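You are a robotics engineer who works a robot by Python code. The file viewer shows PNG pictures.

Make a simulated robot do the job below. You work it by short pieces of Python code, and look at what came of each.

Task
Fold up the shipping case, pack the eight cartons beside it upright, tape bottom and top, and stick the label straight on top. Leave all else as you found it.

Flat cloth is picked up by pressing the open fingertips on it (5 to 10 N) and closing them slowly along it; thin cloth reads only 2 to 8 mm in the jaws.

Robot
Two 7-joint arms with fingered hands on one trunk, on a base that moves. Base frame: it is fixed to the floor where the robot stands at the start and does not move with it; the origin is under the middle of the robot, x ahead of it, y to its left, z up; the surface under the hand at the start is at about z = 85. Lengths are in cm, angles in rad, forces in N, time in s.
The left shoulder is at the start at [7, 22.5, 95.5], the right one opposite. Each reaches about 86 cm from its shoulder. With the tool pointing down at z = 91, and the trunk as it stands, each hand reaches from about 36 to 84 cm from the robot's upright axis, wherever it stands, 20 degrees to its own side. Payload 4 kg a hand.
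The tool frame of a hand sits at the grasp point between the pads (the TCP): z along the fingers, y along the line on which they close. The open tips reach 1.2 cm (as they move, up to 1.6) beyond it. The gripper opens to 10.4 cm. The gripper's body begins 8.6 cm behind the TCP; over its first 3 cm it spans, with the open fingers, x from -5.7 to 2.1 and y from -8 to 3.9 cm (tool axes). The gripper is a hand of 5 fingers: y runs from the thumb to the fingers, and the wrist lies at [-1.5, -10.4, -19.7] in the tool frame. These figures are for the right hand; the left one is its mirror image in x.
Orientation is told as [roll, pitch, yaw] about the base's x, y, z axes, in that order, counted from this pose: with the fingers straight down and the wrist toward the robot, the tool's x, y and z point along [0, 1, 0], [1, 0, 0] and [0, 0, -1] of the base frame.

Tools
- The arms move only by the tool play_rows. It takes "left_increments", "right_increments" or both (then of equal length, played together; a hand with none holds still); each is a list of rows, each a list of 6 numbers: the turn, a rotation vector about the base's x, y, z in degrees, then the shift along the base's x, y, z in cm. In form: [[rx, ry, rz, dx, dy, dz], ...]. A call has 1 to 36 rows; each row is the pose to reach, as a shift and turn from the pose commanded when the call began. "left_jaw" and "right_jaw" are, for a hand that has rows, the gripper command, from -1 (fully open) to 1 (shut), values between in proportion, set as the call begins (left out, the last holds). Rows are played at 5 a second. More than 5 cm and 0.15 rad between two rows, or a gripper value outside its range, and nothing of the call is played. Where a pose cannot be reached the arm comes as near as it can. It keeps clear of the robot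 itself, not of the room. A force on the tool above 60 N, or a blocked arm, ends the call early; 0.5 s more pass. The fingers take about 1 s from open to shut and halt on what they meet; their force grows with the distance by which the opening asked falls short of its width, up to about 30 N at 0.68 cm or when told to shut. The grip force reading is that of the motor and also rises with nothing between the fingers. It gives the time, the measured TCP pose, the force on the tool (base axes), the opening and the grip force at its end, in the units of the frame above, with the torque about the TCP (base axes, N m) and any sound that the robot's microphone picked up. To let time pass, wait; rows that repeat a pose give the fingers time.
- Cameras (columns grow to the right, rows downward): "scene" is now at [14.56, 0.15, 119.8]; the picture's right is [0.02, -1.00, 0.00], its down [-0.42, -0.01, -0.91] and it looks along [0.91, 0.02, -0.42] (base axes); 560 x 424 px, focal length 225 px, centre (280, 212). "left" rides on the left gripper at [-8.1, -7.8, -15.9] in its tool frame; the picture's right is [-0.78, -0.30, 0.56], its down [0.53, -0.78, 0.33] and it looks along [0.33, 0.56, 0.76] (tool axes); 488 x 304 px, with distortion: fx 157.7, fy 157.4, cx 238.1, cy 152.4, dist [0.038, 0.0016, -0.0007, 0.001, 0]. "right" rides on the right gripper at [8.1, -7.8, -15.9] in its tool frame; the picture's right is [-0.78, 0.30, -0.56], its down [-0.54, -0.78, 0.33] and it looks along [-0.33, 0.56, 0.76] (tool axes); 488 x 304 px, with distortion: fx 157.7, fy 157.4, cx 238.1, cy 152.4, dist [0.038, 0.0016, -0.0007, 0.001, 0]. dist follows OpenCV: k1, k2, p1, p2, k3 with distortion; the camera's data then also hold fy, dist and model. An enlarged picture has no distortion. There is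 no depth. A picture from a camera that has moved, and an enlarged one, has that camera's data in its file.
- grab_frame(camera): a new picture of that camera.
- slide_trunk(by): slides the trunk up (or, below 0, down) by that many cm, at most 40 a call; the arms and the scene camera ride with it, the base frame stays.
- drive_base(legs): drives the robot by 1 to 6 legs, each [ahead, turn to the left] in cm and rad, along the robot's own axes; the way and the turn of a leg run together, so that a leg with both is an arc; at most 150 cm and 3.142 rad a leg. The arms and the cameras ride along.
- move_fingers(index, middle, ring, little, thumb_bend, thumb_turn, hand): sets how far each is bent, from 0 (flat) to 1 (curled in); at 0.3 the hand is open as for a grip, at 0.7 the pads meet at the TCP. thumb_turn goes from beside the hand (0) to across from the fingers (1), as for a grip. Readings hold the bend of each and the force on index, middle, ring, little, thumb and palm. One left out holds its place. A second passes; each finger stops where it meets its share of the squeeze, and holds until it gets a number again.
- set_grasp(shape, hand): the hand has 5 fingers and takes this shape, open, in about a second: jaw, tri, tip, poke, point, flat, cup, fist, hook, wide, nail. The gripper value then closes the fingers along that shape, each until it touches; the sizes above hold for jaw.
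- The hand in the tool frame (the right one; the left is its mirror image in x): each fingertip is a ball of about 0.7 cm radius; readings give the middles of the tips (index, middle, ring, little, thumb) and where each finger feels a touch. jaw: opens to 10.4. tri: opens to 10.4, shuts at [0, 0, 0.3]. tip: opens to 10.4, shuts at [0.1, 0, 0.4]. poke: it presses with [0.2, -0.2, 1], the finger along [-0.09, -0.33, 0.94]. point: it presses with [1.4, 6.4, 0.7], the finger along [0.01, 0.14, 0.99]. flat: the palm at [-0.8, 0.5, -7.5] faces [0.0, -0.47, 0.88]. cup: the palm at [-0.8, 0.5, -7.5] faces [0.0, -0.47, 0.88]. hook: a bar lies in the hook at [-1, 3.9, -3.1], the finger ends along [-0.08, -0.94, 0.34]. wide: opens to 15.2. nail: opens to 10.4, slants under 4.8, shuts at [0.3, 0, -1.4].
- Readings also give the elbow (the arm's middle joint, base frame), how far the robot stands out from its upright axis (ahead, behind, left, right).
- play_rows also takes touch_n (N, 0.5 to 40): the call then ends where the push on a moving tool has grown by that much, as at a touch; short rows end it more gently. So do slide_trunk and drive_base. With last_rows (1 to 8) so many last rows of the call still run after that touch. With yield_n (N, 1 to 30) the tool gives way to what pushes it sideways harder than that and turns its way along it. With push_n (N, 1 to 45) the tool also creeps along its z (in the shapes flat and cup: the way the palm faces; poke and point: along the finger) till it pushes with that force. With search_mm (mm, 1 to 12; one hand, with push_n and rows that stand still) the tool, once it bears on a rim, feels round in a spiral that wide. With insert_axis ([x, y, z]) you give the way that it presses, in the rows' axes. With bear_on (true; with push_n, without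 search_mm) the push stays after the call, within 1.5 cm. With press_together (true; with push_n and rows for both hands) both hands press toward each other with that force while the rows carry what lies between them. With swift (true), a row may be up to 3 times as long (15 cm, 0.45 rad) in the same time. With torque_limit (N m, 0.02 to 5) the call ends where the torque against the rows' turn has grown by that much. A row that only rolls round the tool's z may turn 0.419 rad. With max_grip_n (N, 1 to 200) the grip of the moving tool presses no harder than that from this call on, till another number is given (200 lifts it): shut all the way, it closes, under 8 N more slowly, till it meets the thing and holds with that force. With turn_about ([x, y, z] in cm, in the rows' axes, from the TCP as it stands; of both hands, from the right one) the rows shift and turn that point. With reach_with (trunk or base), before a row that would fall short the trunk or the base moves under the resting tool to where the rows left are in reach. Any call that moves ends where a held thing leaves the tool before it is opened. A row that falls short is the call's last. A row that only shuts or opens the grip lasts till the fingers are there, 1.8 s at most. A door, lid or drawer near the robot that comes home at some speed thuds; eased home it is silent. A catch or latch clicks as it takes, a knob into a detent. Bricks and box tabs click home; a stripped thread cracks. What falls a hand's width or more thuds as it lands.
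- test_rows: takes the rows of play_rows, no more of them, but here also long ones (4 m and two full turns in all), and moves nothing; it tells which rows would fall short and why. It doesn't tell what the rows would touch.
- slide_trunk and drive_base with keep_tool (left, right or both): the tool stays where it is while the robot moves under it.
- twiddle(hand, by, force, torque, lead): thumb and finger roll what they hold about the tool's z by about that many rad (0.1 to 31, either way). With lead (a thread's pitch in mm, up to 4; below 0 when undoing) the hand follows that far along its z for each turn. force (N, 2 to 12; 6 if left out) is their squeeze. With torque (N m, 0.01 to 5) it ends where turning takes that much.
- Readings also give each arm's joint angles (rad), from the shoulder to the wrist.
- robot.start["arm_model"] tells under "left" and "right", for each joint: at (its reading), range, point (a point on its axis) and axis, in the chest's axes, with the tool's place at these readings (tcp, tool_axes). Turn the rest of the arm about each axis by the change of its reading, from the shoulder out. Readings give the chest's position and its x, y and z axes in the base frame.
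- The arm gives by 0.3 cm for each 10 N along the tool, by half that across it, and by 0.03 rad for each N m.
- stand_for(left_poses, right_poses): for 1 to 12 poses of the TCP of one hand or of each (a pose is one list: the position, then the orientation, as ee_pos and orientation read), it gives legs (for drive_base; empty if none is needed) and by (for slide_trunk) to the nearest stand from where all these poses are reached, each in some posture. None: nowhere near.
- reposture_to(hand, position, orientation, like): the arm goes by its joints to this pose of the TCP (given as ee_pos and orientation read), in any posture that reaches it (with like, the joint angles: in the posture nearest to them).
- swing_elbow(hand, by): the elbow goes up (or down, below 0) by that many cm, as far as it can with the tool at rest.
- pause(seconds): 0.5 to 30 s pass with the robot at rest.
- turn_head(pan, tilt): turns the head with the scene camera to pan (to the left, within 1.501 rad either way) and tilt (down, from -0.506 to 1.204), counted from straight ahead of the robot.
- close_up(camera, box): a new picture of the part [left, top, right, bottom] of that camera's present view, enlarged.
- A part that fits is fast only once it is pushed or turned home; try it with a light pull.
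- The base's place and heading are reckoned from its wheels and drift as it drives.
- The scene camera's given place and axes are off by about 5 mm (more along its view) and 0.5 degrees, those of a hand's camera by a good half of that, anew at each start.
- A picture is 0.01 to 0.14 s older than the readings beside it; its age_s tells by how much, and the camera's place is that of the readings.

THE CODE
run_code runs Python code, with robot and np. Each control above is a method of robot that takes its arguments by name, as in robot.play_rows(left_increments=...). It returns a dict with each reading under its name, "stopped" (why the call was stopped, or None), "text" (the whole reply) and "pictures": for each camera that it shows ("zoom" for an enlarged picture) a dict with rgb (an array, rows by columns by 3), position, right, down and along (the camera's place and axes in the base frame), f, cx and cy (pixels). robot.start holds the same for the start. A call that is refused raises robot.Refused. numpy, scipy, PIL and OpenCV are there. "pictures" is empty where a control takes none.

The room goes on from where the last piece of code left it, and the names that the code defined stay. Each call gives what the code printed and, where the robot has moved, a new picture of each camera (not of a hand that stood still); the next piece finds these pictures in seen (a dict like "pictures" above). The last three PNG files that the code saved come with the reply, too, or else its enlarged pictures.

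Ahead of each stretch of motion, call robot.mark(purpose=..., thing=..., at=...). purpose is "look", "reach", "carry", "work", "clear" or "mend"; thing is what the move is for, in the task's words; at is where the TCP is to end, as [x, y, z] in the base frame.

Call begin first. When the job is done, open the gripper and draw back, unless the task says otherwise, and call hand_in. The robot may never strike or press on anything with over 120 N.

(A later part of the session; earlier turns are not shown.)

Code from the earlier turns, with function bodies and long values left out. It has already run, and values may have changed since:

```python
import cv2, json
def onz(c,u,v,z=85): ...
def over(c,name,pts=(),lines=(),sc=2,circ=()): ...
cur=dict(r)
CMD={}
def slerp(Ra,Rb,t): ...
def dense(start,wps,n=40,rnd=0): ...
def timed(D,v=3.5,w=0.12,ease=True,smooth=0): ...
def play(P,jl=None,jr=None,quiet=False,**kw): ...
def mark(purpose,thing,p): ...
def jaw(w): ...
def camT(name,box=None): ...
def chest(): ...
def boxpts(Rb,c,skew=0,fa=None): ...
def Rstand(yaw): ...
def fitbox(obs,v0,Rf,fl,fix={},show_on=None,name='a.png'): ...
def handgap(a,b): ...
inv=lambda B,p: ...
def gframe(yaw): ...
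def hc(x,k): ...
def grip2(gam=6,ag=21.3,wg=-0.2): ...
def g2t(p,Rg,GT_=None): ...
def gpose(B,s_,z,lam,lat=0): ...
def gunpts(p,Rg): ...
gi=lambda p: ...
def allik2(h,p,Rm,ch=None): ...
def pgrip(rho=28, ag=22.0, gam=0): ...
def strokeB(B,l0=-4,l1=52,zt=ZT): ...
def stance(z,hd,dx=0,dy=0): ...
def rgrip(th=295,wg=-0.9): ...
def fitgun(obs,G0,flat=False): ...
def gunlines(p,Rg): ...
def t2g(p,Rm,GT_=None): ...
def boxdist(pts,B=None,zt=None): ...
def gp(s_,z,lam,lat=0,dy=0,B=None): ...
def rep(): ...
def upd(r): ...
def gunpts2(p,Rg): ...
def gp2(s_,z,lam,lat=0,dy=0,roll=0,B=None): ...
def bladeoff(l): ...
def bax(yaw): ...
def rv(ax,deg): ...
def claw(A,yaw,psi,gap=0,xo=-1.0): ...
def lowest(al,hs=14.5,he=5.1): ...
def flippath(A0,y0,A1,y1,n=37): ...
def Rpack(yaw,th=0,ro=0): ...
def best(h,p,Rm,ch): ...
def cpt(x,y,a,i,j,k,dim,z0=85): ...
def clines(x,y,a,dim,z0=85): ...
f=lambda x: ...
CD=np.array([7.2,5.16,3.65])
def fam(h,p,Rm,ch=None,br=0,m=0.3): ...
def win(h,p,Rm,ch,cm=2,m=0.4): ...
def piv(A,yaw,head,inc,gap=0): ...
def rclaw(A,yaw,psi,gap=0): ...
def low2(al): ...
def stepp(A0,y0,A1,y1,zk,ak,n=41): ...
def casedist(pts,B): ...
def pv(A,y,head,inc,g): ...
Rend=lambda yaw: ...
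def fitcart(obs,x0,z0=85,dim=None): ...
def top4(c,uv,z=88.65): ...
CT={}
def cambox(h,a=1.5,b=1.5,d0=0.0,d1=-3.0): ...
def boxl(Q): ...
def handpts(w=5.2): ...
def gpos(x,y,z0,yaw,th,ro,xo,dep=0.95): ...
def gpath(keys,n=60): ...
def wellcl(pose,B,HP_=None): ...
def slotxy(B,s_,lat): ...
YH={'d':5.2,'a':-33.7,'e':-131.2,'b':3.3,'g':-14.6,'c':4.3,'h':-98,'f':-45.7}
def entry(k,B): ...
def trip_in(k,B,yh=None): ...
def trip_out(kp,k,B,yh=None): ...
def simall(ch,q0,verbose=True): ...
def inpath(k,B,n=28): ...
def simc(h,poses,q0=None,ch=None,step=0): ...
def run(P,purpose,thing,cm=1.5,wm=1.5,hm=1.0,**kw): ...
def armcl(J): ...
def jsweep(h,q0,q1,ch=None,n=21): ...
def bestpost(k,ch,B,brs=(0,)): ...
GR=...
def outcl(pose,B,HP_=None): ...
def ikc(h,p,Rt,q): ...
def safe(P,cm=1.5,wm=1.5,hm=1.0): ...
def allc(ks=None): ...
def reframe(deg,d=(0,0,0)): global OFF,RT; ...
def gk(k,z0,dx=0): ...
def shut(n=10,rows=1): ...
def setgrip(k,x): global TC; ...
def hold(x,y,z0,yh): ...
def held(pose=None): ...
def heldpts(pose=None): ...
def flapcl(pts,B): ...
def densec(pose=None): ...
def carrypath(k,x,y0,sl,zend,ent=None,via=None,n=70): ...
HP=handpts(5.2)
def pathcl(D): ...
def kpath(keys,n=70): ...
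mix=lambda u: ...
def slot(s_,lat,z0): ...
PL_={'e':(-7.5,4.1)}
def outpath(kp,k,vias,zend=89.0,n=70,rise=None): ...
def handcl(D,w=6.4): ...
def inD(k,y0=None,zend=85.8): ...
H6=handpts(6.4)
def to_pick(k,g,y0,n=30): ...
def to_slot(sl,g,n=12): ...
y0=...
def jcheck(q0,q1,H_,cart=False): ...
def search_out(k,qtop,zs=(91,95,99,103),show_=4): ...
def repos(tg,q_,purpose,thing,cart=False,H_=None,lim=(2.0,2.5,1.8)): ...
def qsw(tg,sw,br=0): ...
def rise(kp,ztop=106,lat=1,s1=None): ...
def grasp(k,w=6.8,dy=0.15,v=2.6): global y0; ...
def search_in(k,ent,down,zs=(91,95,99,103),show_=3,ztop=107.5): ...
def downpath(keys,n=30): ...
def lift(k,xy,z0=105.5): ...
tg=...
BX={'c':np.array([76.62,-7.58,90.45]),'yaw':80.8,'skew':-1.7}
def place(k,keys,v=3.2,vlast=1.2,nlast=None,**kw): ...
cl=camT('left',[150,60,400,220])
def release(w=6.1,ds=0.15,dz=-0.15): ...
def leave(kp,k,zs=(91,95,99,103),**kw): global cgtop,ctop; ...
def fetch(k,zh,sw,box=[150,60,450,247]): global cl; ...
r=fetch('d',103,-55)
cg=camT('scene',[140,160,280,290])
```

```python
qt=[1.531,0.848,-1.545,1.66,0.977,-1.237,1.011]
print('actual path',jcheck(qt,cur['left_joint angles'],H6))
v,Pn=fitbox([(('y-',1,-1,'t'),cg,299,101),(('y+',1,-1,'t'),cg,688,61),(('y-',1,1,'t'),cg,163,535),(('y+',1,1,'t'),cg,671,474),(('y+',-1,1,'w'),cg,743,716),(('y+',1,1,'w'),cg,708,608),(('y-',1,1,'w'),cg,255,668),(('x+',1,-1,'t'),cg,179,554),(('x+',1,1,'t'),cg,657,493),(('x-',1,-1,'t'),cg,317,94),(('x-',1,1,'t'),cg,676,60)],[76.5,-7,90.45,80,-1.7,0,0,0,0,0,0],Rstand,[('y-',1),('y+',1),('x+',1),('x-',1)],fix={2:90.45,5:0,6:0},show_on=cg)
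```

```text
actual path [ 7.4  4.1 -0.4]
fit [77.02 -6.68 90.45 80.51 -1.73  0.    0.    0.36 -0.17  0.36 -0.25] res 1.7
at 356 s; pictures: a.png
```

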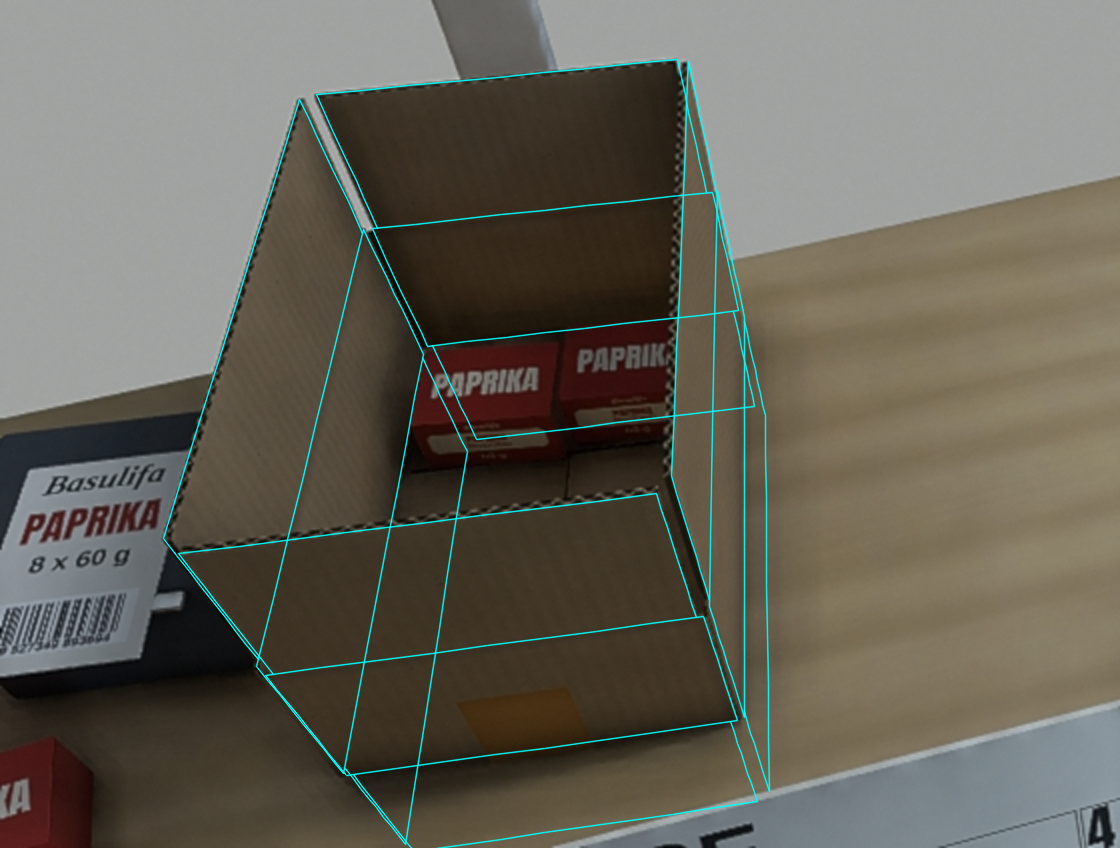

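```python
BX={'c':np.array([77.02,-6.68,90.45]),'yaw':80.5,'skew':-1.7}
LBL=np.array([[81.0,9.08],[69.65,10.75],[70.65,18.24],[82.1,16.63]])
LBP=np.array([np.r_[LBL[0]*(1-u)*(1-w)+LBL[1]*u*(1-w)+LBL[2]*u*w+LBL[3]*(1-u)*w,92.5] for u in np.linspace(0,1,24) for w in np.linspace(0,1,16)])
def lblcl(D,H_): return min(np.linalg.norm((H_@Rm.T+p)[:,None,:]-LBP[None],axis=2).min() for p,Rm in D)
print('label',lblcl(dense(CMD['left'],[gk('d',89.5),gk('d',85)],n=20),handpts(6.6)))
def jrob(q0,tg,sw,H_,cart,spread=(-10,0,10,15)):
    f_={x[0]:x[3] for x in fam('left',*tg,None,0,0.02)}
    return np.min([jcheck(q0,f_[sw+d],H_,cart) for d in spread if sw+d in f_],0)
def repos2(tg,sw,purpose,thing,cart=False,H_=None,lim=(1.5,1.5,1.2)):
    H_=H6 if H_ is None else H_; j=jrob(cur['left_joint angles'],tg,sw,H_,cart); print('spread card/wall/flap',j)
    if (j<np.array(lim)).any(): print('NOT PLAYED'); return None
    q_=qsw(tg,sw); r=repos(tg,q_,purpose,thing,cart,H_); print('asked',q_); return r
r=grasp('d',w=6.6)
cl=camT('left',[150,60,400,220]); over(cl,'a.png',lines=boxl(heldpts()))
x=CT['d']; ent=(-1.2,2.0)
for xy,z0 in (((67,19.5),107),((68,20),109),((70,17),109)):
    q1,o1=simc('left',kpath([(x[0],x[1],85,y0),(x[0],x[1],91,y0),(x[0]*.6+xy[0]*.4,x[1]*.6+xy[1]*.4,98,y0),(*xy,z0,y0)],20))
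    for zt in (107.5,109.5): print(xy,z0,o1,zt,[jrob(q1,slot(*ent,zt),sw,HP,True) for sw in (-15,0)])
```

```text
label 0.975284911224895
left 0.1 card/wall/hand/err (13.9, 4.5, 12.5, 0.0) q_end [-0.38  0.57  0.51  1.84  0.83 -1.03  0.18] 
l p [66.34 20.25 88.24] err [-0.04 -0.1   0.08] 0.1deg F [-0.13  0.52  0.  ] w 6.49 ff [0.1, 0.2, 0.1, 0.0, 0.0, 0.1] el [ 24.53  26.05 104.08] q [-0.384, 0.574, 0.517, 1.841, 0.833, -1.033, 0.182]
l p [66.35 20.25 88.23] err [-0.03 -0.1   0.07] 0.1deg F [-0.54 -0.23  0.8 ] w 4.44 ff [6.6, 6.7, 0.0, 0.1, 13.2, 0.0] el [ 24.32  26.18 104.46] q [-0.384, 0.574, 0.517, 1.843, 0.831, -1.033, 0.183]
grip 14.0 4.44 [[-0.89, 2.92, 0.41], [0.79, 2.92, 0.38], [0.02, -3.24, 0.29]]
shift -0.05 depth [0.58 0.99 0.71]
TC [0.16 0.99 3.23] yh 5.0
(67, 19.5) 107 (13.8, 2.9, 12.4, 0.0) 107.5 [array([9.4, 2.9, 1.6]), array([10. ,  2.9,  2.7])]
(67, 19.5) 107 (13.8, 2.9, 12.4, 0.0) 109.5 [array([9.5, 2.9, 2.6]), array([10. ,  2.9,  3.4])]
(68, 20) 109 (13.8, 2.2, 12.4, 0.0) 107.5 [array([9.6, 2.2, 2.4]), array([10.7,  2.2,  2.8])]
(68, 20) 109 (13.8, 2.2, 12.4, 0.0) 109.5 [array([9.7, 2.2, 3.4]), array([10.7,  2.2,  4.5])]
(70, 17) 109 (13.8, 2.6, 12.4, 0.0) 107.5 [array([9.7, 2.6, 2.5]), array([11. ,  2.6,  2.8])]
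(70, 17) 109 (13.8, 2.6, 12.4, 0.0) 109.5 [array([9.9, 2.6, 3.6]), array([11. ,  2.6,  4.6])]
at 360 s; pictures: scene, left, a.png
```

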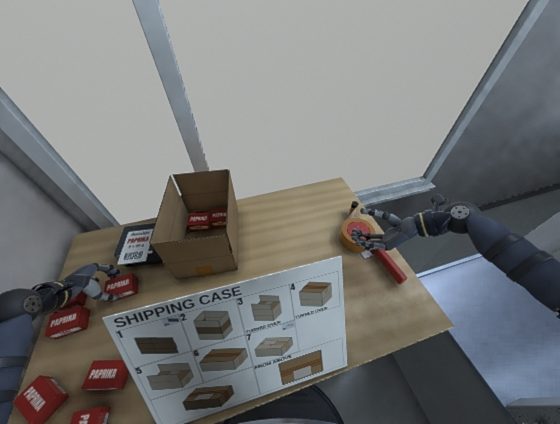

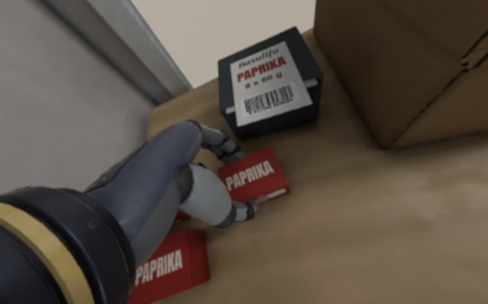

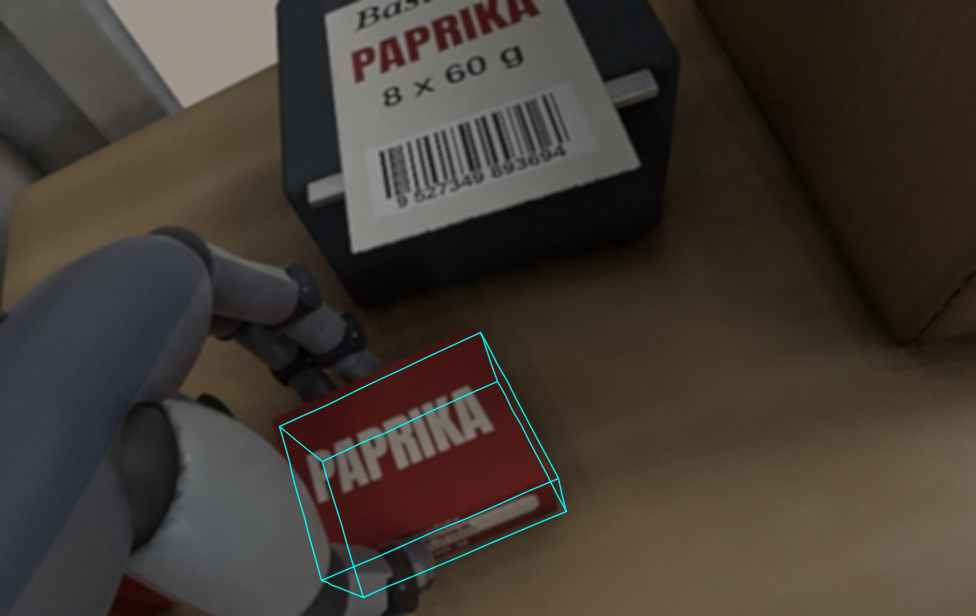

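```python
def pushplace(k,lat,s_in,s_push,s_end,zp=88.15,zend=85.9,pre=None,**kw):
    s0,l0=inv(BX,held()[0])[:2]; s0-=np.tan(np.radians(BX['skew']))*l0; z0=held()[0][2]
    pre=pre or [((s0+s_in)/2,(l0+lat)/2,100),(s_in,lat,92.5)]
    D1=downpath([(s0,l0,z0)]+pre+[(s_in,lat,zp+0.5)],40); d0=CMD['left'][0]-D1[0][0]; R0_=CMD['left'][1]
    D1=[(p+d0*max(0,1-i/12),slerp(R0_,Rm,min(1,i/12))) for i,(p,Rm) in enumerate(D1)]
    D2=downpath([(s_in,lat,zp+0.5),(s_in-0.7,lat,zp),(s_push+0.8,lat,zp),(s_push,lat,zp)],20)
    D3=downpath([(s_push,lat,zp),(s_end-0.5,lat,zp),(s_end,lat,zp-0.7),(s_end,lat,zend)],20)
    print('flap',pathcl(D1)[::4],pathcl(D2)[::5],pathcl(D3)[::5])
    rows=timed({'left':D1},v=3.0)['left']+timed({'left':D2},v=0.9,ease=False)['left']+[D2[-1]]+timed({'left':D3},v=1.2,ease=False)['left']
    r=run({'left':rows},'carry','carton into the case',wm=2.5,**kw)
    if r is not None: print('carton at',inv(BX,held()[0])[:2],held()[0][2]); PL_[k]=(s_end,lat)
    return r
def boxov(): return [l for j in PL_ for l in clines(*slotxy(BX,*PL_[j]),BX['yaw']-1,CD,85.75)]
r=lift('d',(67,19.5),107)
if r is not None and not r['stopped']: r=repos2(slot(*ent,108.5),0,'carry','carton into the case',True,HP)
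if r is not None and not r['stopped']:
    r=pushplace('d',4.1,-1.4,-5.1,-2.7); PL_['e']=(-10.3,4.05)
    cl=camT('left',[150,60,400,220]); over(cl,'a.png',lines=boxov())
```

```text
lift flap 10.7
left 0.1 card/wall/hand/err (14.1, 2.9, 12.4, 0.0) q_end [-0.27  0.9   0.78  2.1   1.08 -1.52  0.48] 
l p [ 67.13  20.4  110.15] err [ 0.06 -0.1  -0.08] 0.0deg F [ 0.11  0.08 -1.4 ] w 4.46 ff [6.7, 6.5, 0.0, 0.1, 13.2, 0.0] el [ 31.41  32.38 111.1 ] q [-0.271, 0.908, 0.78, 2.094, 1.082, -1.52, 0.482]
spread card/wall/flap [10.1  2.8  3.1]
joint path card/wall/flap [10.8  2.8  3.4]
l p [ 78.21  -7.88 111.8 ] err [-0.06  0.03  0.07] 0.2deg F [ 0.65 -0.4  -0.4 ] w 4.42 ff [6.5, 6.5, 0.0, 0.0, 13.0, 0.1] el [ 52.7   26.49 129.36] q [1.527, 1.049, -1.501, 1.824, 1.152, -1.038, 1.084]
took 4.3 []
asked [ 1.58  1.05 -1.57  1.83  1.16 -1.01  1.1 ]
flap [5.1, 3.3, 2.8, 2.4, 2.1, 1.6, 1.3, 1.3, 1.3, 1.3] [1.3, 1.3, 1.3, 1.3] [1.3, 1.3, 1.3, 1.3]
left 0.1 card/wall/hand/err (8.8, 8.6, 21.0, 0.0) q_end [ 1.14  0.84 -1.63  1.52  0.71 -0.64  1.32] 
l p [ 79.44 -10.34  89.12] err [-0.02 -0.1  -0.01] 0.2deg F [-1.3   0.09  0.1 ] w 4.49 ff [6.7, 9.3, 0.0, 0.2, 14.3, 0.1] el [ 54.35  21.6  120.35] q [1.129, 0.841, -1.618, 1.517, 0.717, -0.648, 1.306]
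carton at [-2.81  4.19] 85.88703042339397
at 370 s; pictures: scene, left, a.png
```

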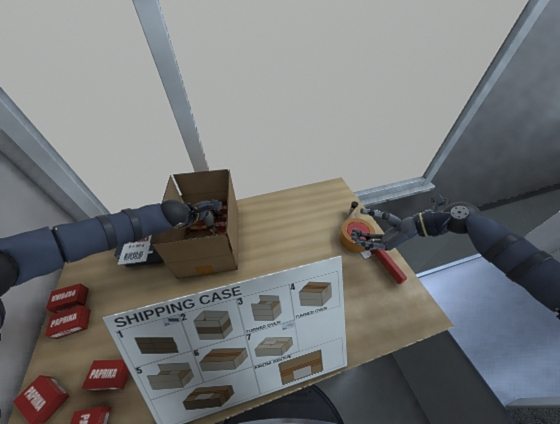

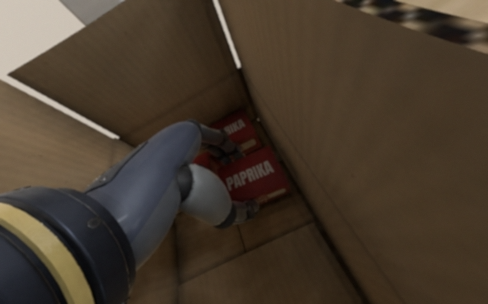

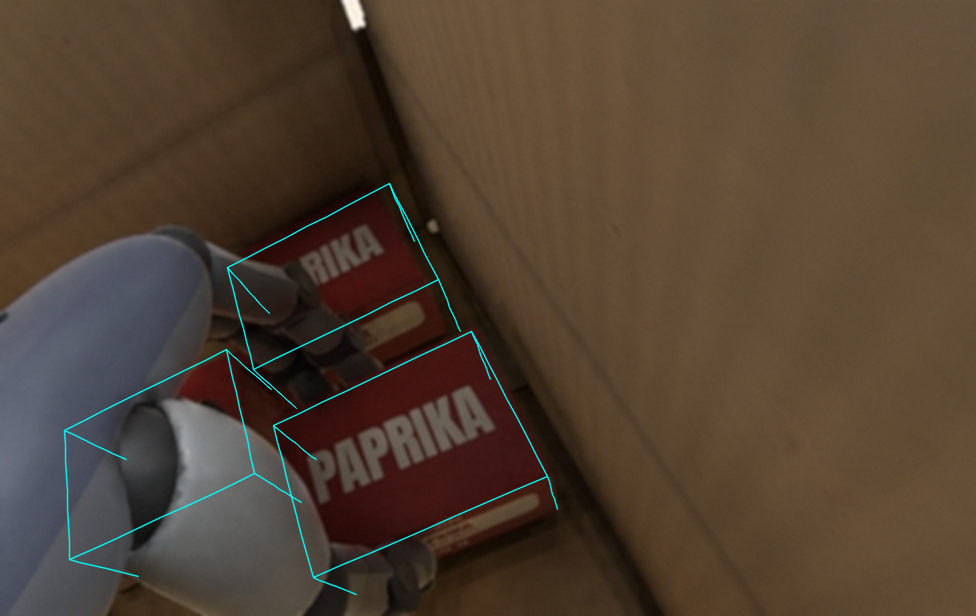

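```python
def search_out(k,qtop,zs=(99,103,107,110),show_=3,offs=((0,0),)):
    res=[]
    for zh in zs:
      for off in offs:
        tg=gpos(CT[k][0]+off[0],CT[k][1]+off[1],zh,YH[k],*GR[k]); f_={x[0]:x for x in fam('left',*tg,None,0,0.02)}
        js={sw:jcheck(qtop,f_[sw][3],H6) for sw in range(-90,-25,10) if sw in f_}
        ds={sw:simc('left',dense(tg,[gk(k,89.5),gk(k,85)],n=4),f_[sw][3])[1] for sw in js}
        for sw in (-80,-70,-60,-50):
            S=[s_ for s_ in (sw-10,sw,sw+10) if s_ in js]
            if sw not in js or len(S)<2: continue
            j=np.min([js[s_] for s_ in S],0); o=np.min([ds[s_][:3] for s_ in S],0); e=max(ds[s_][3] for s_ in S)
            res.append((min(j[0],j[1],j[2]+0.5,o.min(),3.5)-5*e-0.03*zh,zh,off,sw,j,o,e))
    res.sort(key=lambda x:-x[0])
    for x in res[:show_]: print(x[1:])
    return res
PL_['d']=(-2.7,4.15)
res=leave('d','b',zs=(95,99,103,107),lat=-1,ztop=107.5)
```

```text
rise flap 1.9
left 0.1 card/wall/hand/err (9.4, 7.6, 22.2, 0.0) q_end [ 1.51  1.09 -1.52  1.76  1.19 -0.97  0.99] 
l p [ 79.85  -4.99 110.58] err [-0.16  0.06  0.02] 0.2deg F [ 0.27 -0.24  0.1 ] w 6.18 ff [0.0, 0.0, 0.0, 0.0, 0.1, 0.1] el [ 51.8   27.84 129.15] q [1.492, 1.091, -1.501, 1.766, 1.183, -0.976, 0.986]
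(99, (0, 0), -60, array([7.1, 5.2, 3.4]), array([ 6.8,  5.2, 19.3]), 0.0)
(103, (0, 0), -60, array([8. , 4.3, 4.5]), array([ 6.9,  4.3, 19.3]), 0.0)
(107, (0, 0), -70, array([9. , 5.2, 4.5]), array([ 7. ,  5.2, 19.4]), 0.0)
at 373 s; pictures: scene, left, a.png, b.png
```

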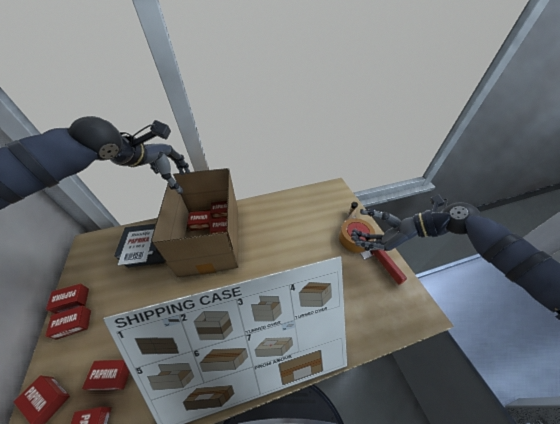

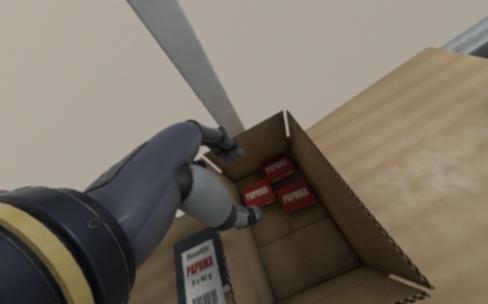

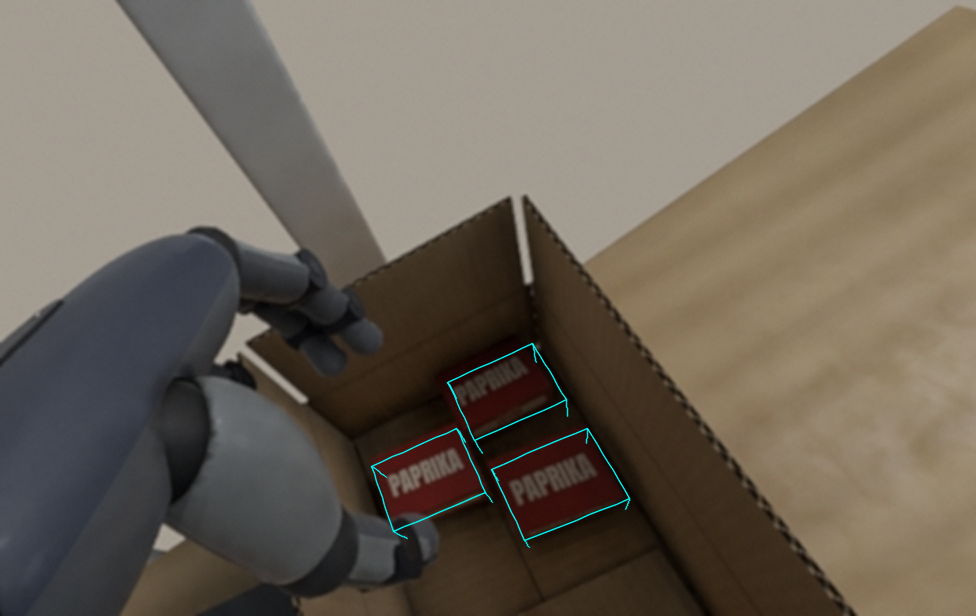

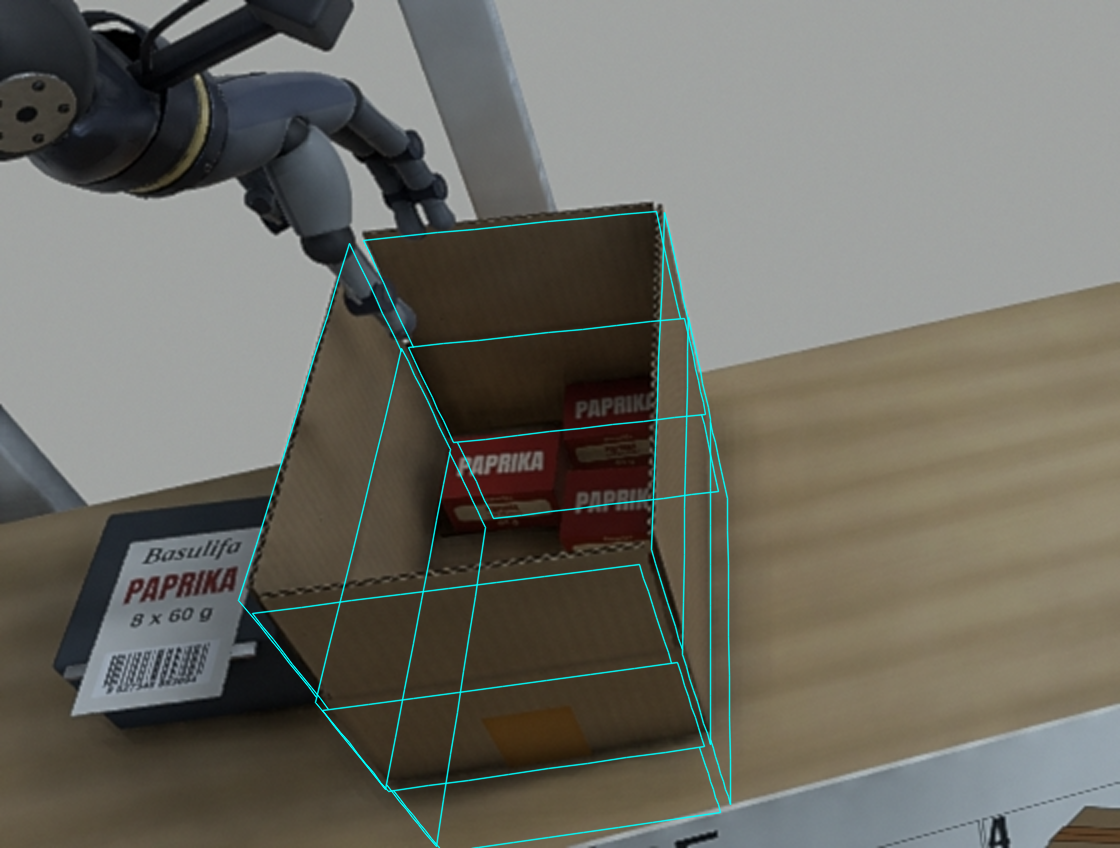

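```python
REF=cg; REFP=[(('y-',1,-1,'t'),299,101),(('y+',1,-1,'t'),688,61),(('y-',1,1,'t'),163,535),(('y+',1,1,'t'),671,474),(('y+',-1,1,'w'),743,716),(('y+',1,1,'w'),708,608),(('x+',1,1,'t'),657,493),(('x+',1,-1,'t'),179,554)]
def up2(c): return cv2.resize(np.asarray(c['rgb']).astype('uint8'),None,fx=2,fy=2,interpolation=cv2.INTER_CUBIC).astype('float32').mean(2)
def refit(name='b.png'):
    global BX,cg
    cg=camT('scene',[140,160,280,290]); A_,B2=up2(REF),up2(cg); obs=[]
    for key,u,v in REFP:
        t=A_[v-22:v+23,u-22:u+23]; y0_,x0_=max(0,v-58),max(0,u-70); S_=B2[y0_:v+70,x0_:u+70]
        m=cv2.matchTemplate(S_,t,cv2.TM_CCOEFF_NORMED); _,mx,_,loc=cv2.minMaxLoc(m)
        if mx>0.7: obs.append((key,cg,x0_+loc[0]+22,y0_+loc[1]+22))
    print(len(obs),'corners')
    v,Pn=fitbox(obs,[*BX['c'],BX['yaw'],-1.73,0,0,0.36,-0.17,0.36],Rstand,[('y-',1),('y+',1),('x+',1)],fix={2:90.45,4:-1.73,5:0,6:0,7:0.36,8:-0.17,9:0.36},show_on=cg,name=name)
    print('moved',inv(BX,v[:3])[:2],round(v[3]-BX['yaw'],1)); BX={'c':v[:3].copy(),'yaw':v[3],'skew':-1.7}
def fetch(k,zh,sw,off=(0,0),box=[150,60,450,247]):
    global cl
    tg=gpos(CT[k][0]+off[0],CT[k][1]+off[1],zh,YH[k],*GR[k]); r=repos2(tg,sw,'reach','carton')
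    if r is not None:
        cl=camT('left',box); over(cl,'a.png',lines=allc([j for j in CT if j not in PL_])); refit()
    return r
r=fetch('b',100,-65,box=[190,130,370,242])
```

```text
spread card/wall/flap [6.4 5.2 3.9]
joint path card/wall/flap [8.1 5.2 4.5]
l p [ 67.3   31.83 103.15] err [-0.1  -0.03  0.1 ] 0.2deg F [-0.08  0.11 -0.5 ] w 6.18 ff [0.0, 0.1, 0.1, 0.0, 0.0, 0.0] el [ 34.7   26.19 105.28] q [-0.014, 0.672, 0.822, 1.834, 0.691, -1.705, -0.138]
took 4.3 []
asked [-0.    0.66  0.82  1.83  0.67 -1.71 -0.15]
8 corners
fit [77.72 -6.71 90.45 81.28 -1.73  0.    0.    0.36 -0.17  0.36] res 4.5
moved [-0.69 -0.09] 0.8
at 378 s; pictures: scene, left, a.png, b.png
```

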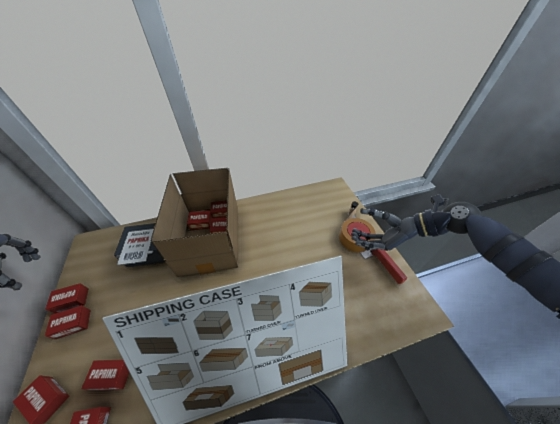

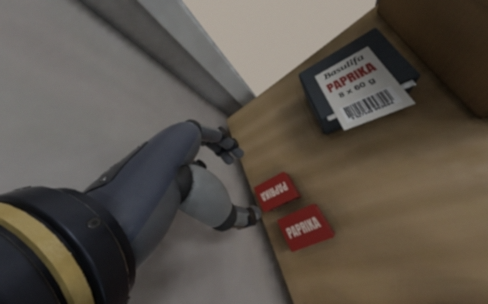

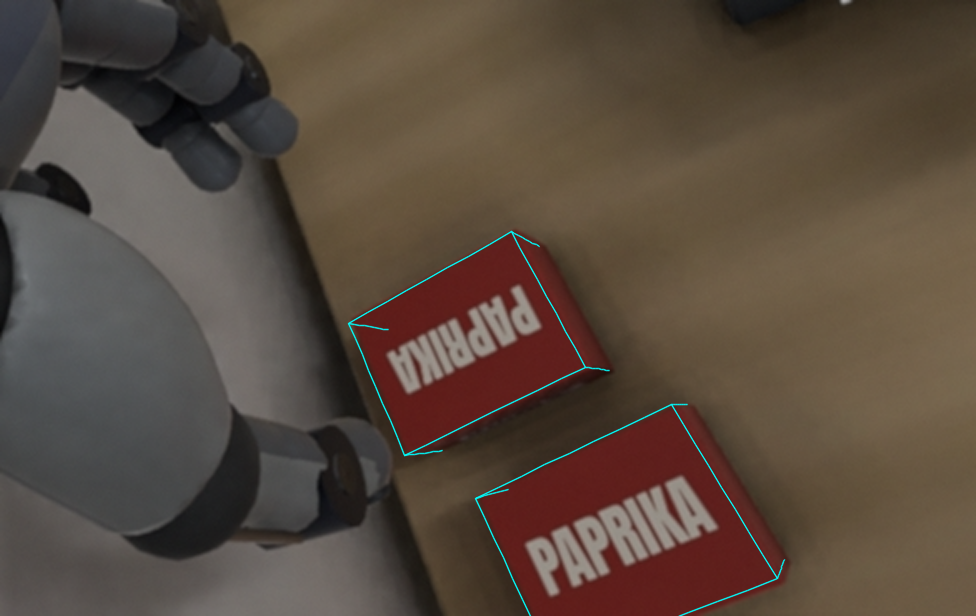

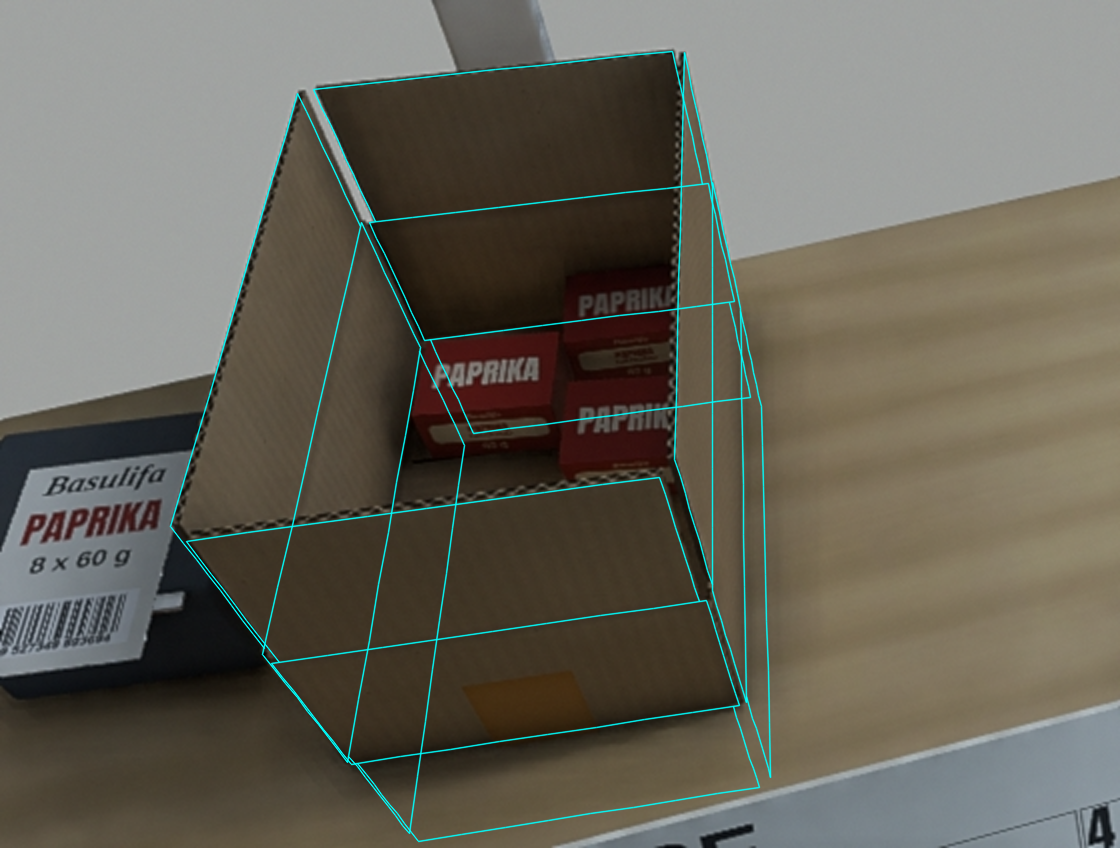

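```python
print([inv(BX,onz(cg,u/2,w/2,89.4))[:2] for u,w in ((566,276),(562,340),(559,332),(553,394),(412,415),(563,384),(559,467))])
YH['b']=3.3
r=grasp('b',w=6.15,dy=0.38,v=2.2)
cl=camT('left',[150,60,400,220]); over(cl,'a.png',lines=boxl(heldpts()))
def try_in(k,cands,ent,zt=108.5,sws=(-10,0)):
    x=CT[k]
    for xy,z0 in cands:
        q1,o1=simc('left',kpath([(x[0],x[1],85,y0),(x[0],x[1],91,y0),(x[0]*.6+xy[0]*.4,x[1]*.6+xy[1]*.4,98,y0),(*xy,z0,y0)],20))
        print(xy,z0,o1,[jrob(q1,slot(*ent,zt),sw,HP,True) for sw in sws])
ent=(-1.0,-2.8)
try_in('b',(((67.5,32),103),((68,30),106),((69,28),108)),ent)
```

```text
[array([-13.36,  -0.  ]), array([-8.42,  0.1 ]), array([-9.05, -0.1 ]), array([-4.58, -0.11]), array([-4.16, -7.41]), array([-5.21,  0.37]), array([0.38, 0.54])]
left 0.1 card/wall/hand/err (9.0, 5.2, 19.5, 0.0) q_end [-0.09  0.48  0.74  1.62  0.59 -1.32 -0.29] 
l p [67.8  31.77 88.12] err [ 0.03 -0.11 -0.03] 0.2deg F [-0.14 -0.28  0.  ] w 6.18 ff [0.1, 0.1, 0.0, 0.0, 0.0, 0.0] el [ 31.13  21.34 101.56] q [-0.087, 0.48, 0.747, 1.614, 0.588, -1.326, -0.297]
l p [67.81 31.77 88.15] err [ 0.04 -0.11  0.  ] 0.3deg F [-0.2  -0.68 -0.2 ] w 4.5 ff [7.1, 7.1, 0.0, 0.0, 14.1, 0.0] el [ 31.13  21.34 101.56] q [-0.087, 0.48, 0.747, 1.616, 0.588, -1.326, -0.297]
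grip 14.1 4.5 [[-0.9, 2.85, 0.3], [0.85, 2.89, 0.35], [-0.06, -3.19, 0.33]]
shift 0.26 depth [1.04 1.09 0.56]
TC [ 0.19 -1.72  3.15] yh 3.304063246929803
(67.5, 32) 103 (8.8, 5.3, 19.5, 0.0) [array([7. , 6.8, 3.9]), array([6.4, 6.8, 3.9])]
(68, 30) 106 (8.8, 5.3, 19.3, 0.0) [array([7.3, 8.6, 3.9]), array([7. , 8.6, 3.9])]
(69, 28) 108 (8.8, 5.3, 19.1, 0.0) [array([8.1, 7.3, 3.9]), array([8.1, 7.3, 3.9])]
at 381 s; pictures: scene, left, a.png
```

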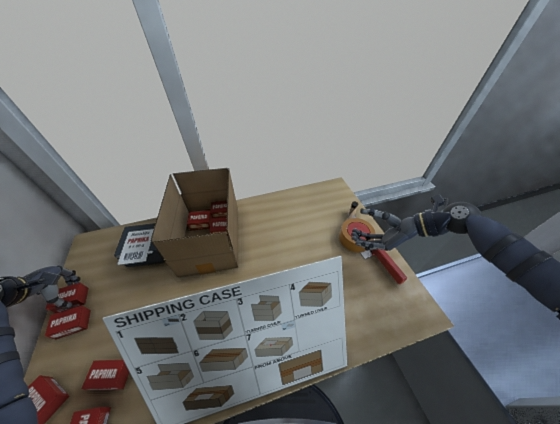

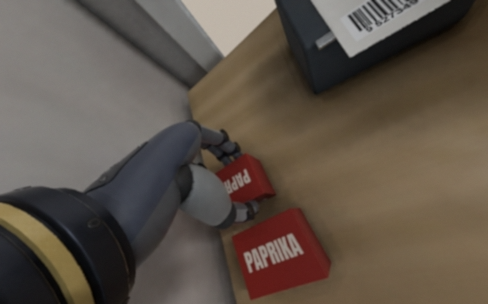

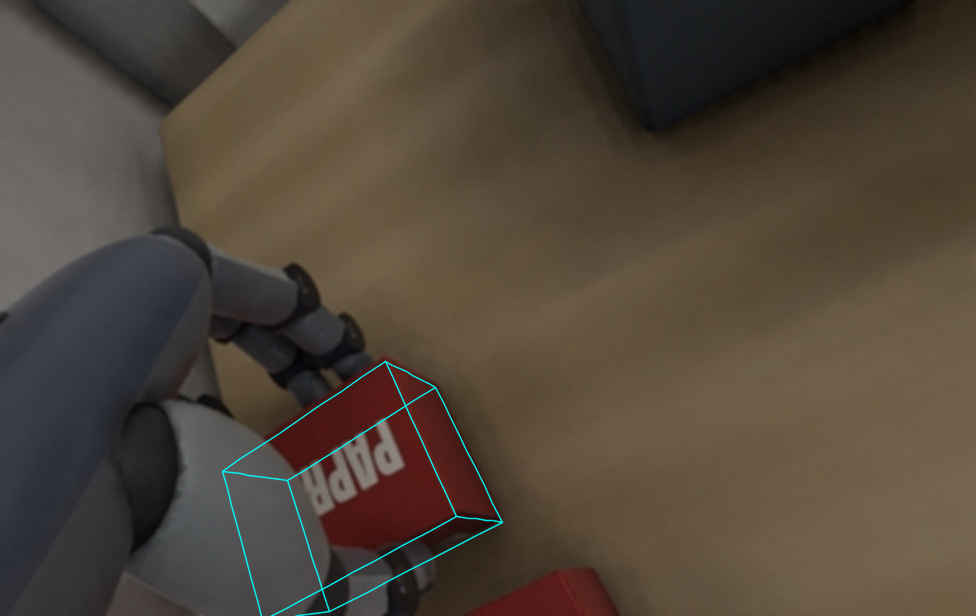

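```python
PL_['e']=(-10.45,3.7); PL_['d']=(-2.3,4.05)
r=lift('b',(67.5,32),101)
if r is not None and not r['stopped']: r=repos2(slot(*ent,108),-5,'carry','carton into the case',True,HP)
if r is not None and not r['stopped']:
    r=pushplace('b',-4.35,-0.5,-4.95,-2.45,zp=88.3); PL_['a']=(-10.2,-4.0)
    cl=camT('left',[150,60,400,220]); over(cl,'a.png',lines=boxov())
```

```text
lift flap 17.2
left 0.1 card/wall/hand/err (9.2, 5.2, 19.5, 0.0) q_end [ 0.02  0.67  0.79  1.87  0.68 -1.74 -0.1 ] 
l p [ 67.79  30.27 104.23] err [ 0.01 -0.03  0.08] 0.1deg F [ 0.1  -0.72 -0.7 ] w 4.47 ff [7.1, 6.9, 0.0, 0.0, 13.9, 0.1] el [ 35.03  26.05 105.45] q [0.014, 0.681, 0.785, 1.871, 0.682, -1.74, -0.091]
spread card/wall/flap [6.4 6.8 3.2]
joint path card/wall/flap [6.9 6.8 3.4]
l p [ 78.95  -5.73 111.19] err [0.   0.07 0.04] 0.3deg F [-0.18 -0.58 -0.7 ] w 4.51 ff [6.9, 6.4, 0.1, 0.0, 13.4, 0.0] el [ 54.9   23.59 128.27] q [1.473, 0.935, -1.379, 1.742, 1.08, -1.354, 0.944]
took 4.0 []
asked [ 1.5   0.94 -1.43  1.74  1.09 -1.33  0.96]
flap [4.2, 2.5, 2.1, 1.8, 1.4, 1.0, 0.7, 0.7, 0.7, 0.7] [0.7, 0.7, 0.7, 0.7] [0.7, 0.7, 0.7, 0.7]
left 0.1 card/wall/hand/err (8.5, 10.8, 22.1, 0.0) q_end [ 1.12  0.85 -1.53  1.49  0.78 -0.91  1.05] 
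l p [80.56 -4.36 89.06] err [-0.01  0.13  0.01] 0.3deg F [ 0.35  0.35 -0.6 ] w 4.48 ff [6.9, 7.1, 0.0, 0.0, 13.6, 0.0] el [ 53.95  21.52 119.2 ] q [1.112, 0.85, -1.506, 1.494, 0.778, -0.925, 1.038]
carton at [-2.31 -4.48] 85.9145696149004
at 391 s; pictures: scene, left, a.png
```

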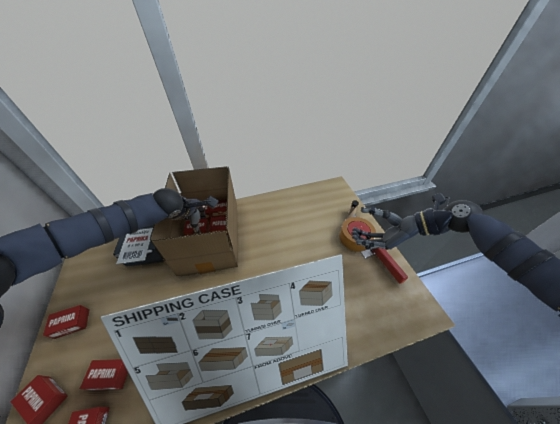

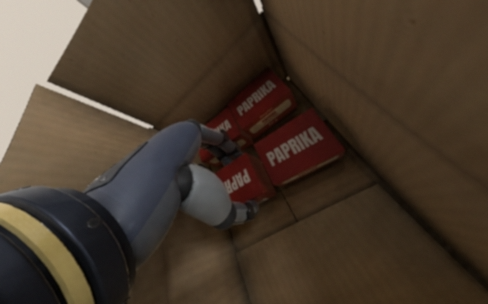

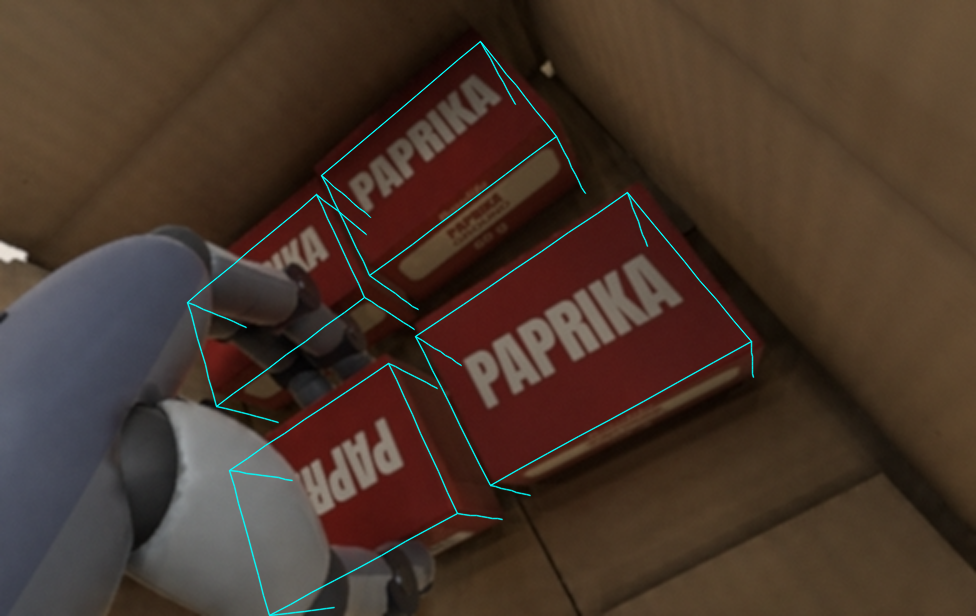

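```python
PL_['b']=(-2.45,-4.45); PL_['a']=(-10.45,-3.9)
r=leave('b',None,lat=-2.5,ztop=107.5,s1=-1)
res=search_out('g',np.array(cur['left_joint angles']),zs=(93,97,101,105),offs=((0,0),(3,3),(6,4)),show_=5)
```

```text
rise flap 0.7
left 0.1 card/wall/hand/err (9.0, 11.4, 23.4, 0.0) q_end [ 1.45  0.93 -1.37  1.75  1.07 -1.35  0.96] 
l p [ 78.76  -5.89 110.67] err [-0.01  0.07  0.12] 0.3deg F [-0.31 -0.06  0.6 ] w 6.2 ff [0.0, 0.0, 0.1, 0.1, 0.0, 0.0] el [ 55.08  23.58 127.49] q [1.443, 0.932, -1.356, 1.749, 1.061, -1.358, 0.949]
(105, (0, 0), -50, array([5.4, 7.8, 2.4]), array([16. ,  7.8,  9.1]), 0.0)
(105, (6, 4), -60, array([6.2, 5.6, 2.2]), array([14.7,  5.6,  9.1]), 0.0)
(101, (0, 0), -60, array([3.4, 9.6, 1.7]), array([14. ,  9.6,  9.1]), 0.0)
(101, (0, 0), -50, array([3.4, 9.6, 0.6]), array([14. ,  9.6,  9.1]), 0.0)
(105, (3, 3), -50, array([6.2, 5.8, 0.7]), array([16.2,  5.8,  9.1]), 0.0)
at 394 s; pictures: scene, left, a.png, b.png
```

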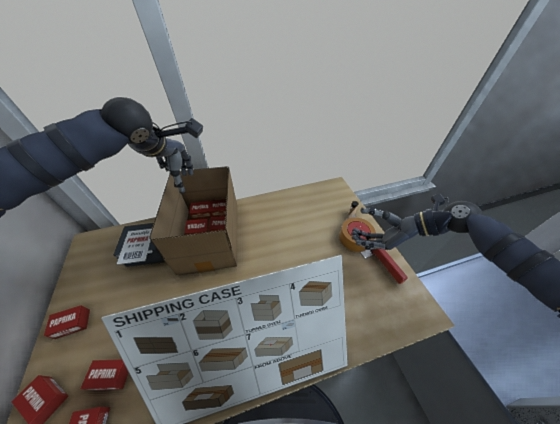

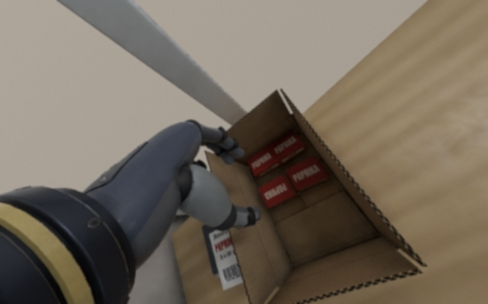

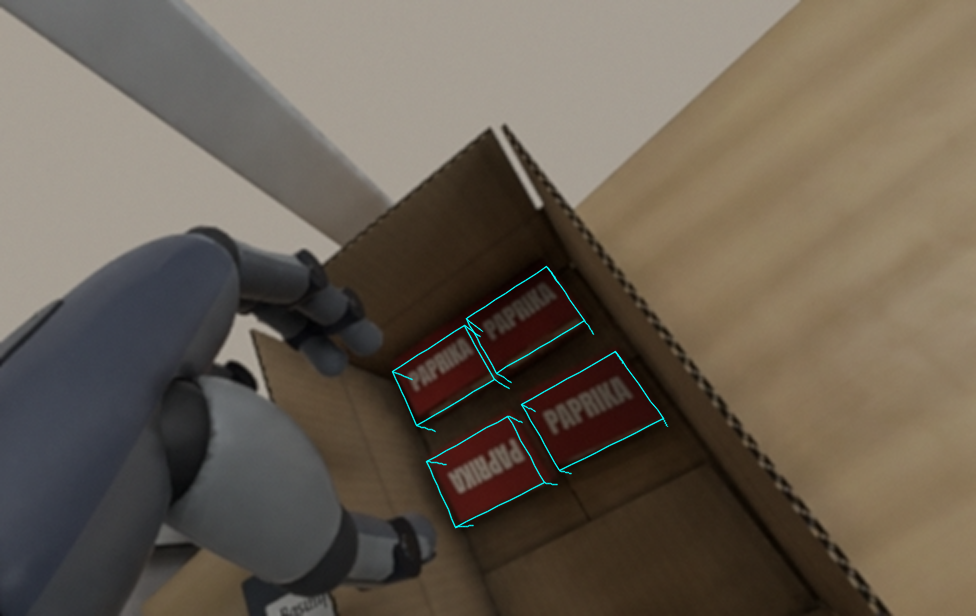

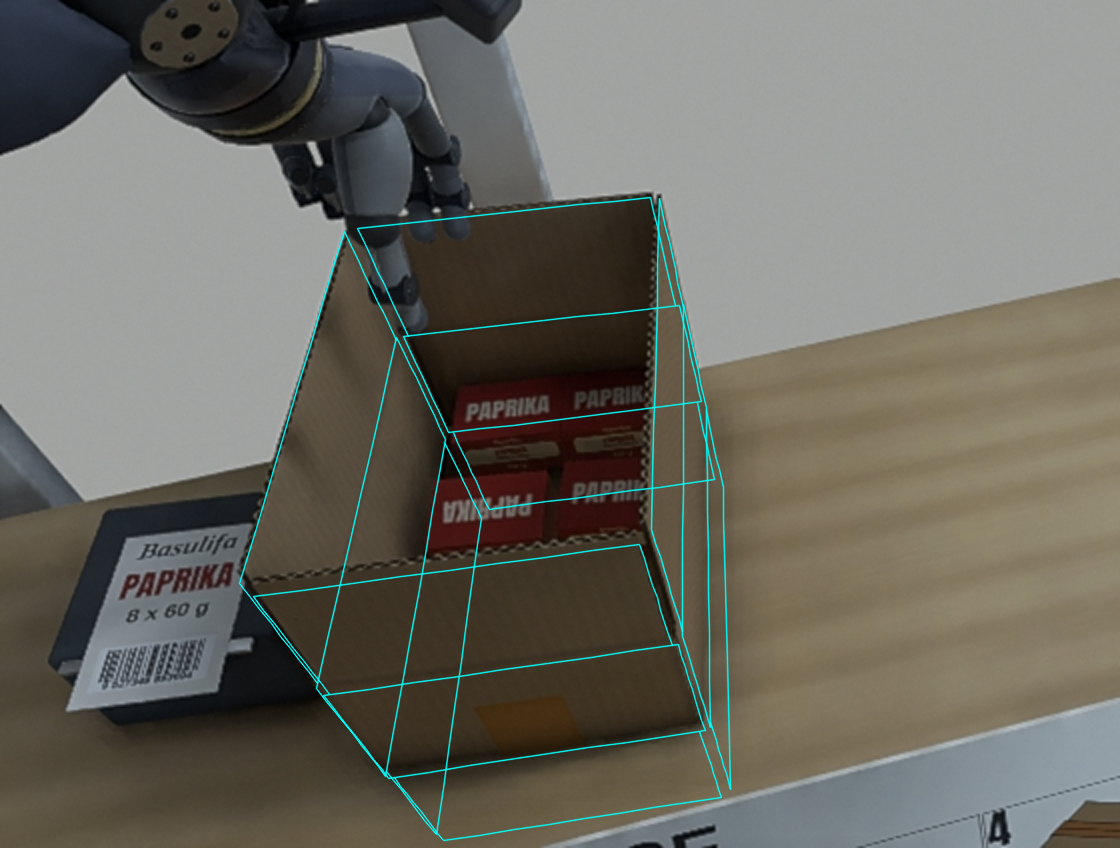

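```python
_chest=chest; DZ=[0]
def chest():
    c,Rc=_chest(); return c+[0,0,DZ[0]],Rc
qt=np.array(cur['left_joint angles'])
for dz in (0,7):
    DZ[0]=dz
    for k,offs in (('g',((0,0),(4,3))),('c',((0,0),)),('h',((0,0),(6,2))),('f',((0,0),(5,-2)))):
        print(dz,k)
        f_=fam('left',*gk(k,85),None,0,0.1); print('  at pick',[(x[0],round(float(x[2]),1)) for x in f_ if x[0]%10==0 and -100<=x[0]<=10])
        if dz: res=search_out(k,qt,zs=(93,99,105),offs=offs,show_=2)
DZ[0]=0
```

```text
0 g
  at pick [(-80, 9.6), (-70, 9.6), (-60, 9.6), (-50, 9.6), (-40, 9.6), (-30, 9.6), (-20, 9.6), (-10, 8.2)]
0 c
  at pick [(-100, 7.7), (-90, 7.7), (-80, 7.7), (-70, 7.7), (-60, 7.7), (-50, 7.7), (-40, 7.7), (-30, 6.0), (-20, 3.2), (-10, 0.9), (0, -0.9)]
0 h
  at pick [(-20, 6.8), (-10, 3.9)]
0 f
  at pick [(-60, 2.3), (-50, 2.3), (-40, 2.3), (-30, 2.3), (-20, 2.3)]
7 g
  at pick [(-100, 9.6), (-90, 9.6), (-80, 9.6), (-70, 9.6), (-60, 9.6), (-50, 9.6), (-40, 9.6), (-30, 9.6), (-20, 9.6), (-10, 9.5), (0, 6.3)]
(105, (4, 3), -60, array([4.7, 6.6, 4.5]), array([14.7,  6.6,  9.1]), 0.0)
(105, (4, 3), -50, array([4.7, 6.6, 2.8]), array([14.7,  6.6,  9.1]), 0.0)
7 c
  at pick [(-100, 7.7), (-90, 7.7), (-80, 7.7), (-70, 7.7), (-60, 7.7), (-50, 7.7), (-40, 7.7), (-30, 7.7), (-20, 5.0), (-10, 2.5), (0, 0.5), (10, -1.1)]
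(105, (0, 0), -60, array([5.4, 7.3, 6.1]), array([ 9.6,  7.3, 13.3]), 0.0)
(105, (0, 0), -50, array([7.4, 4.6, 3.9]), array([12.8,  4.6, 13.3]), 0.0)
7 h
  at pick [(-30, 10.2), (-20, 8.4), (-10, 5.3), (0, 2.6), (10, 0.4)]
7 f
  at pick [(-80, 2.3), (-70, 2.3), (-60, 2.3), (-50, 2.3), (-40, 2.3), (-30, 2.3), (-20, 2.3), (-10, 2.3)]
(105, (0, 0), -50, array([5.7, 2.3, 2.5]), array([20.2,  2.3, 19. ]), 0.0)
(105, (5, -2), -60, array([5.7, 4.3, 4.8]), array([18.6,  2.3, 17.6]), 0.0)
at 394 s; pictures: none, as the robot has not moved
```

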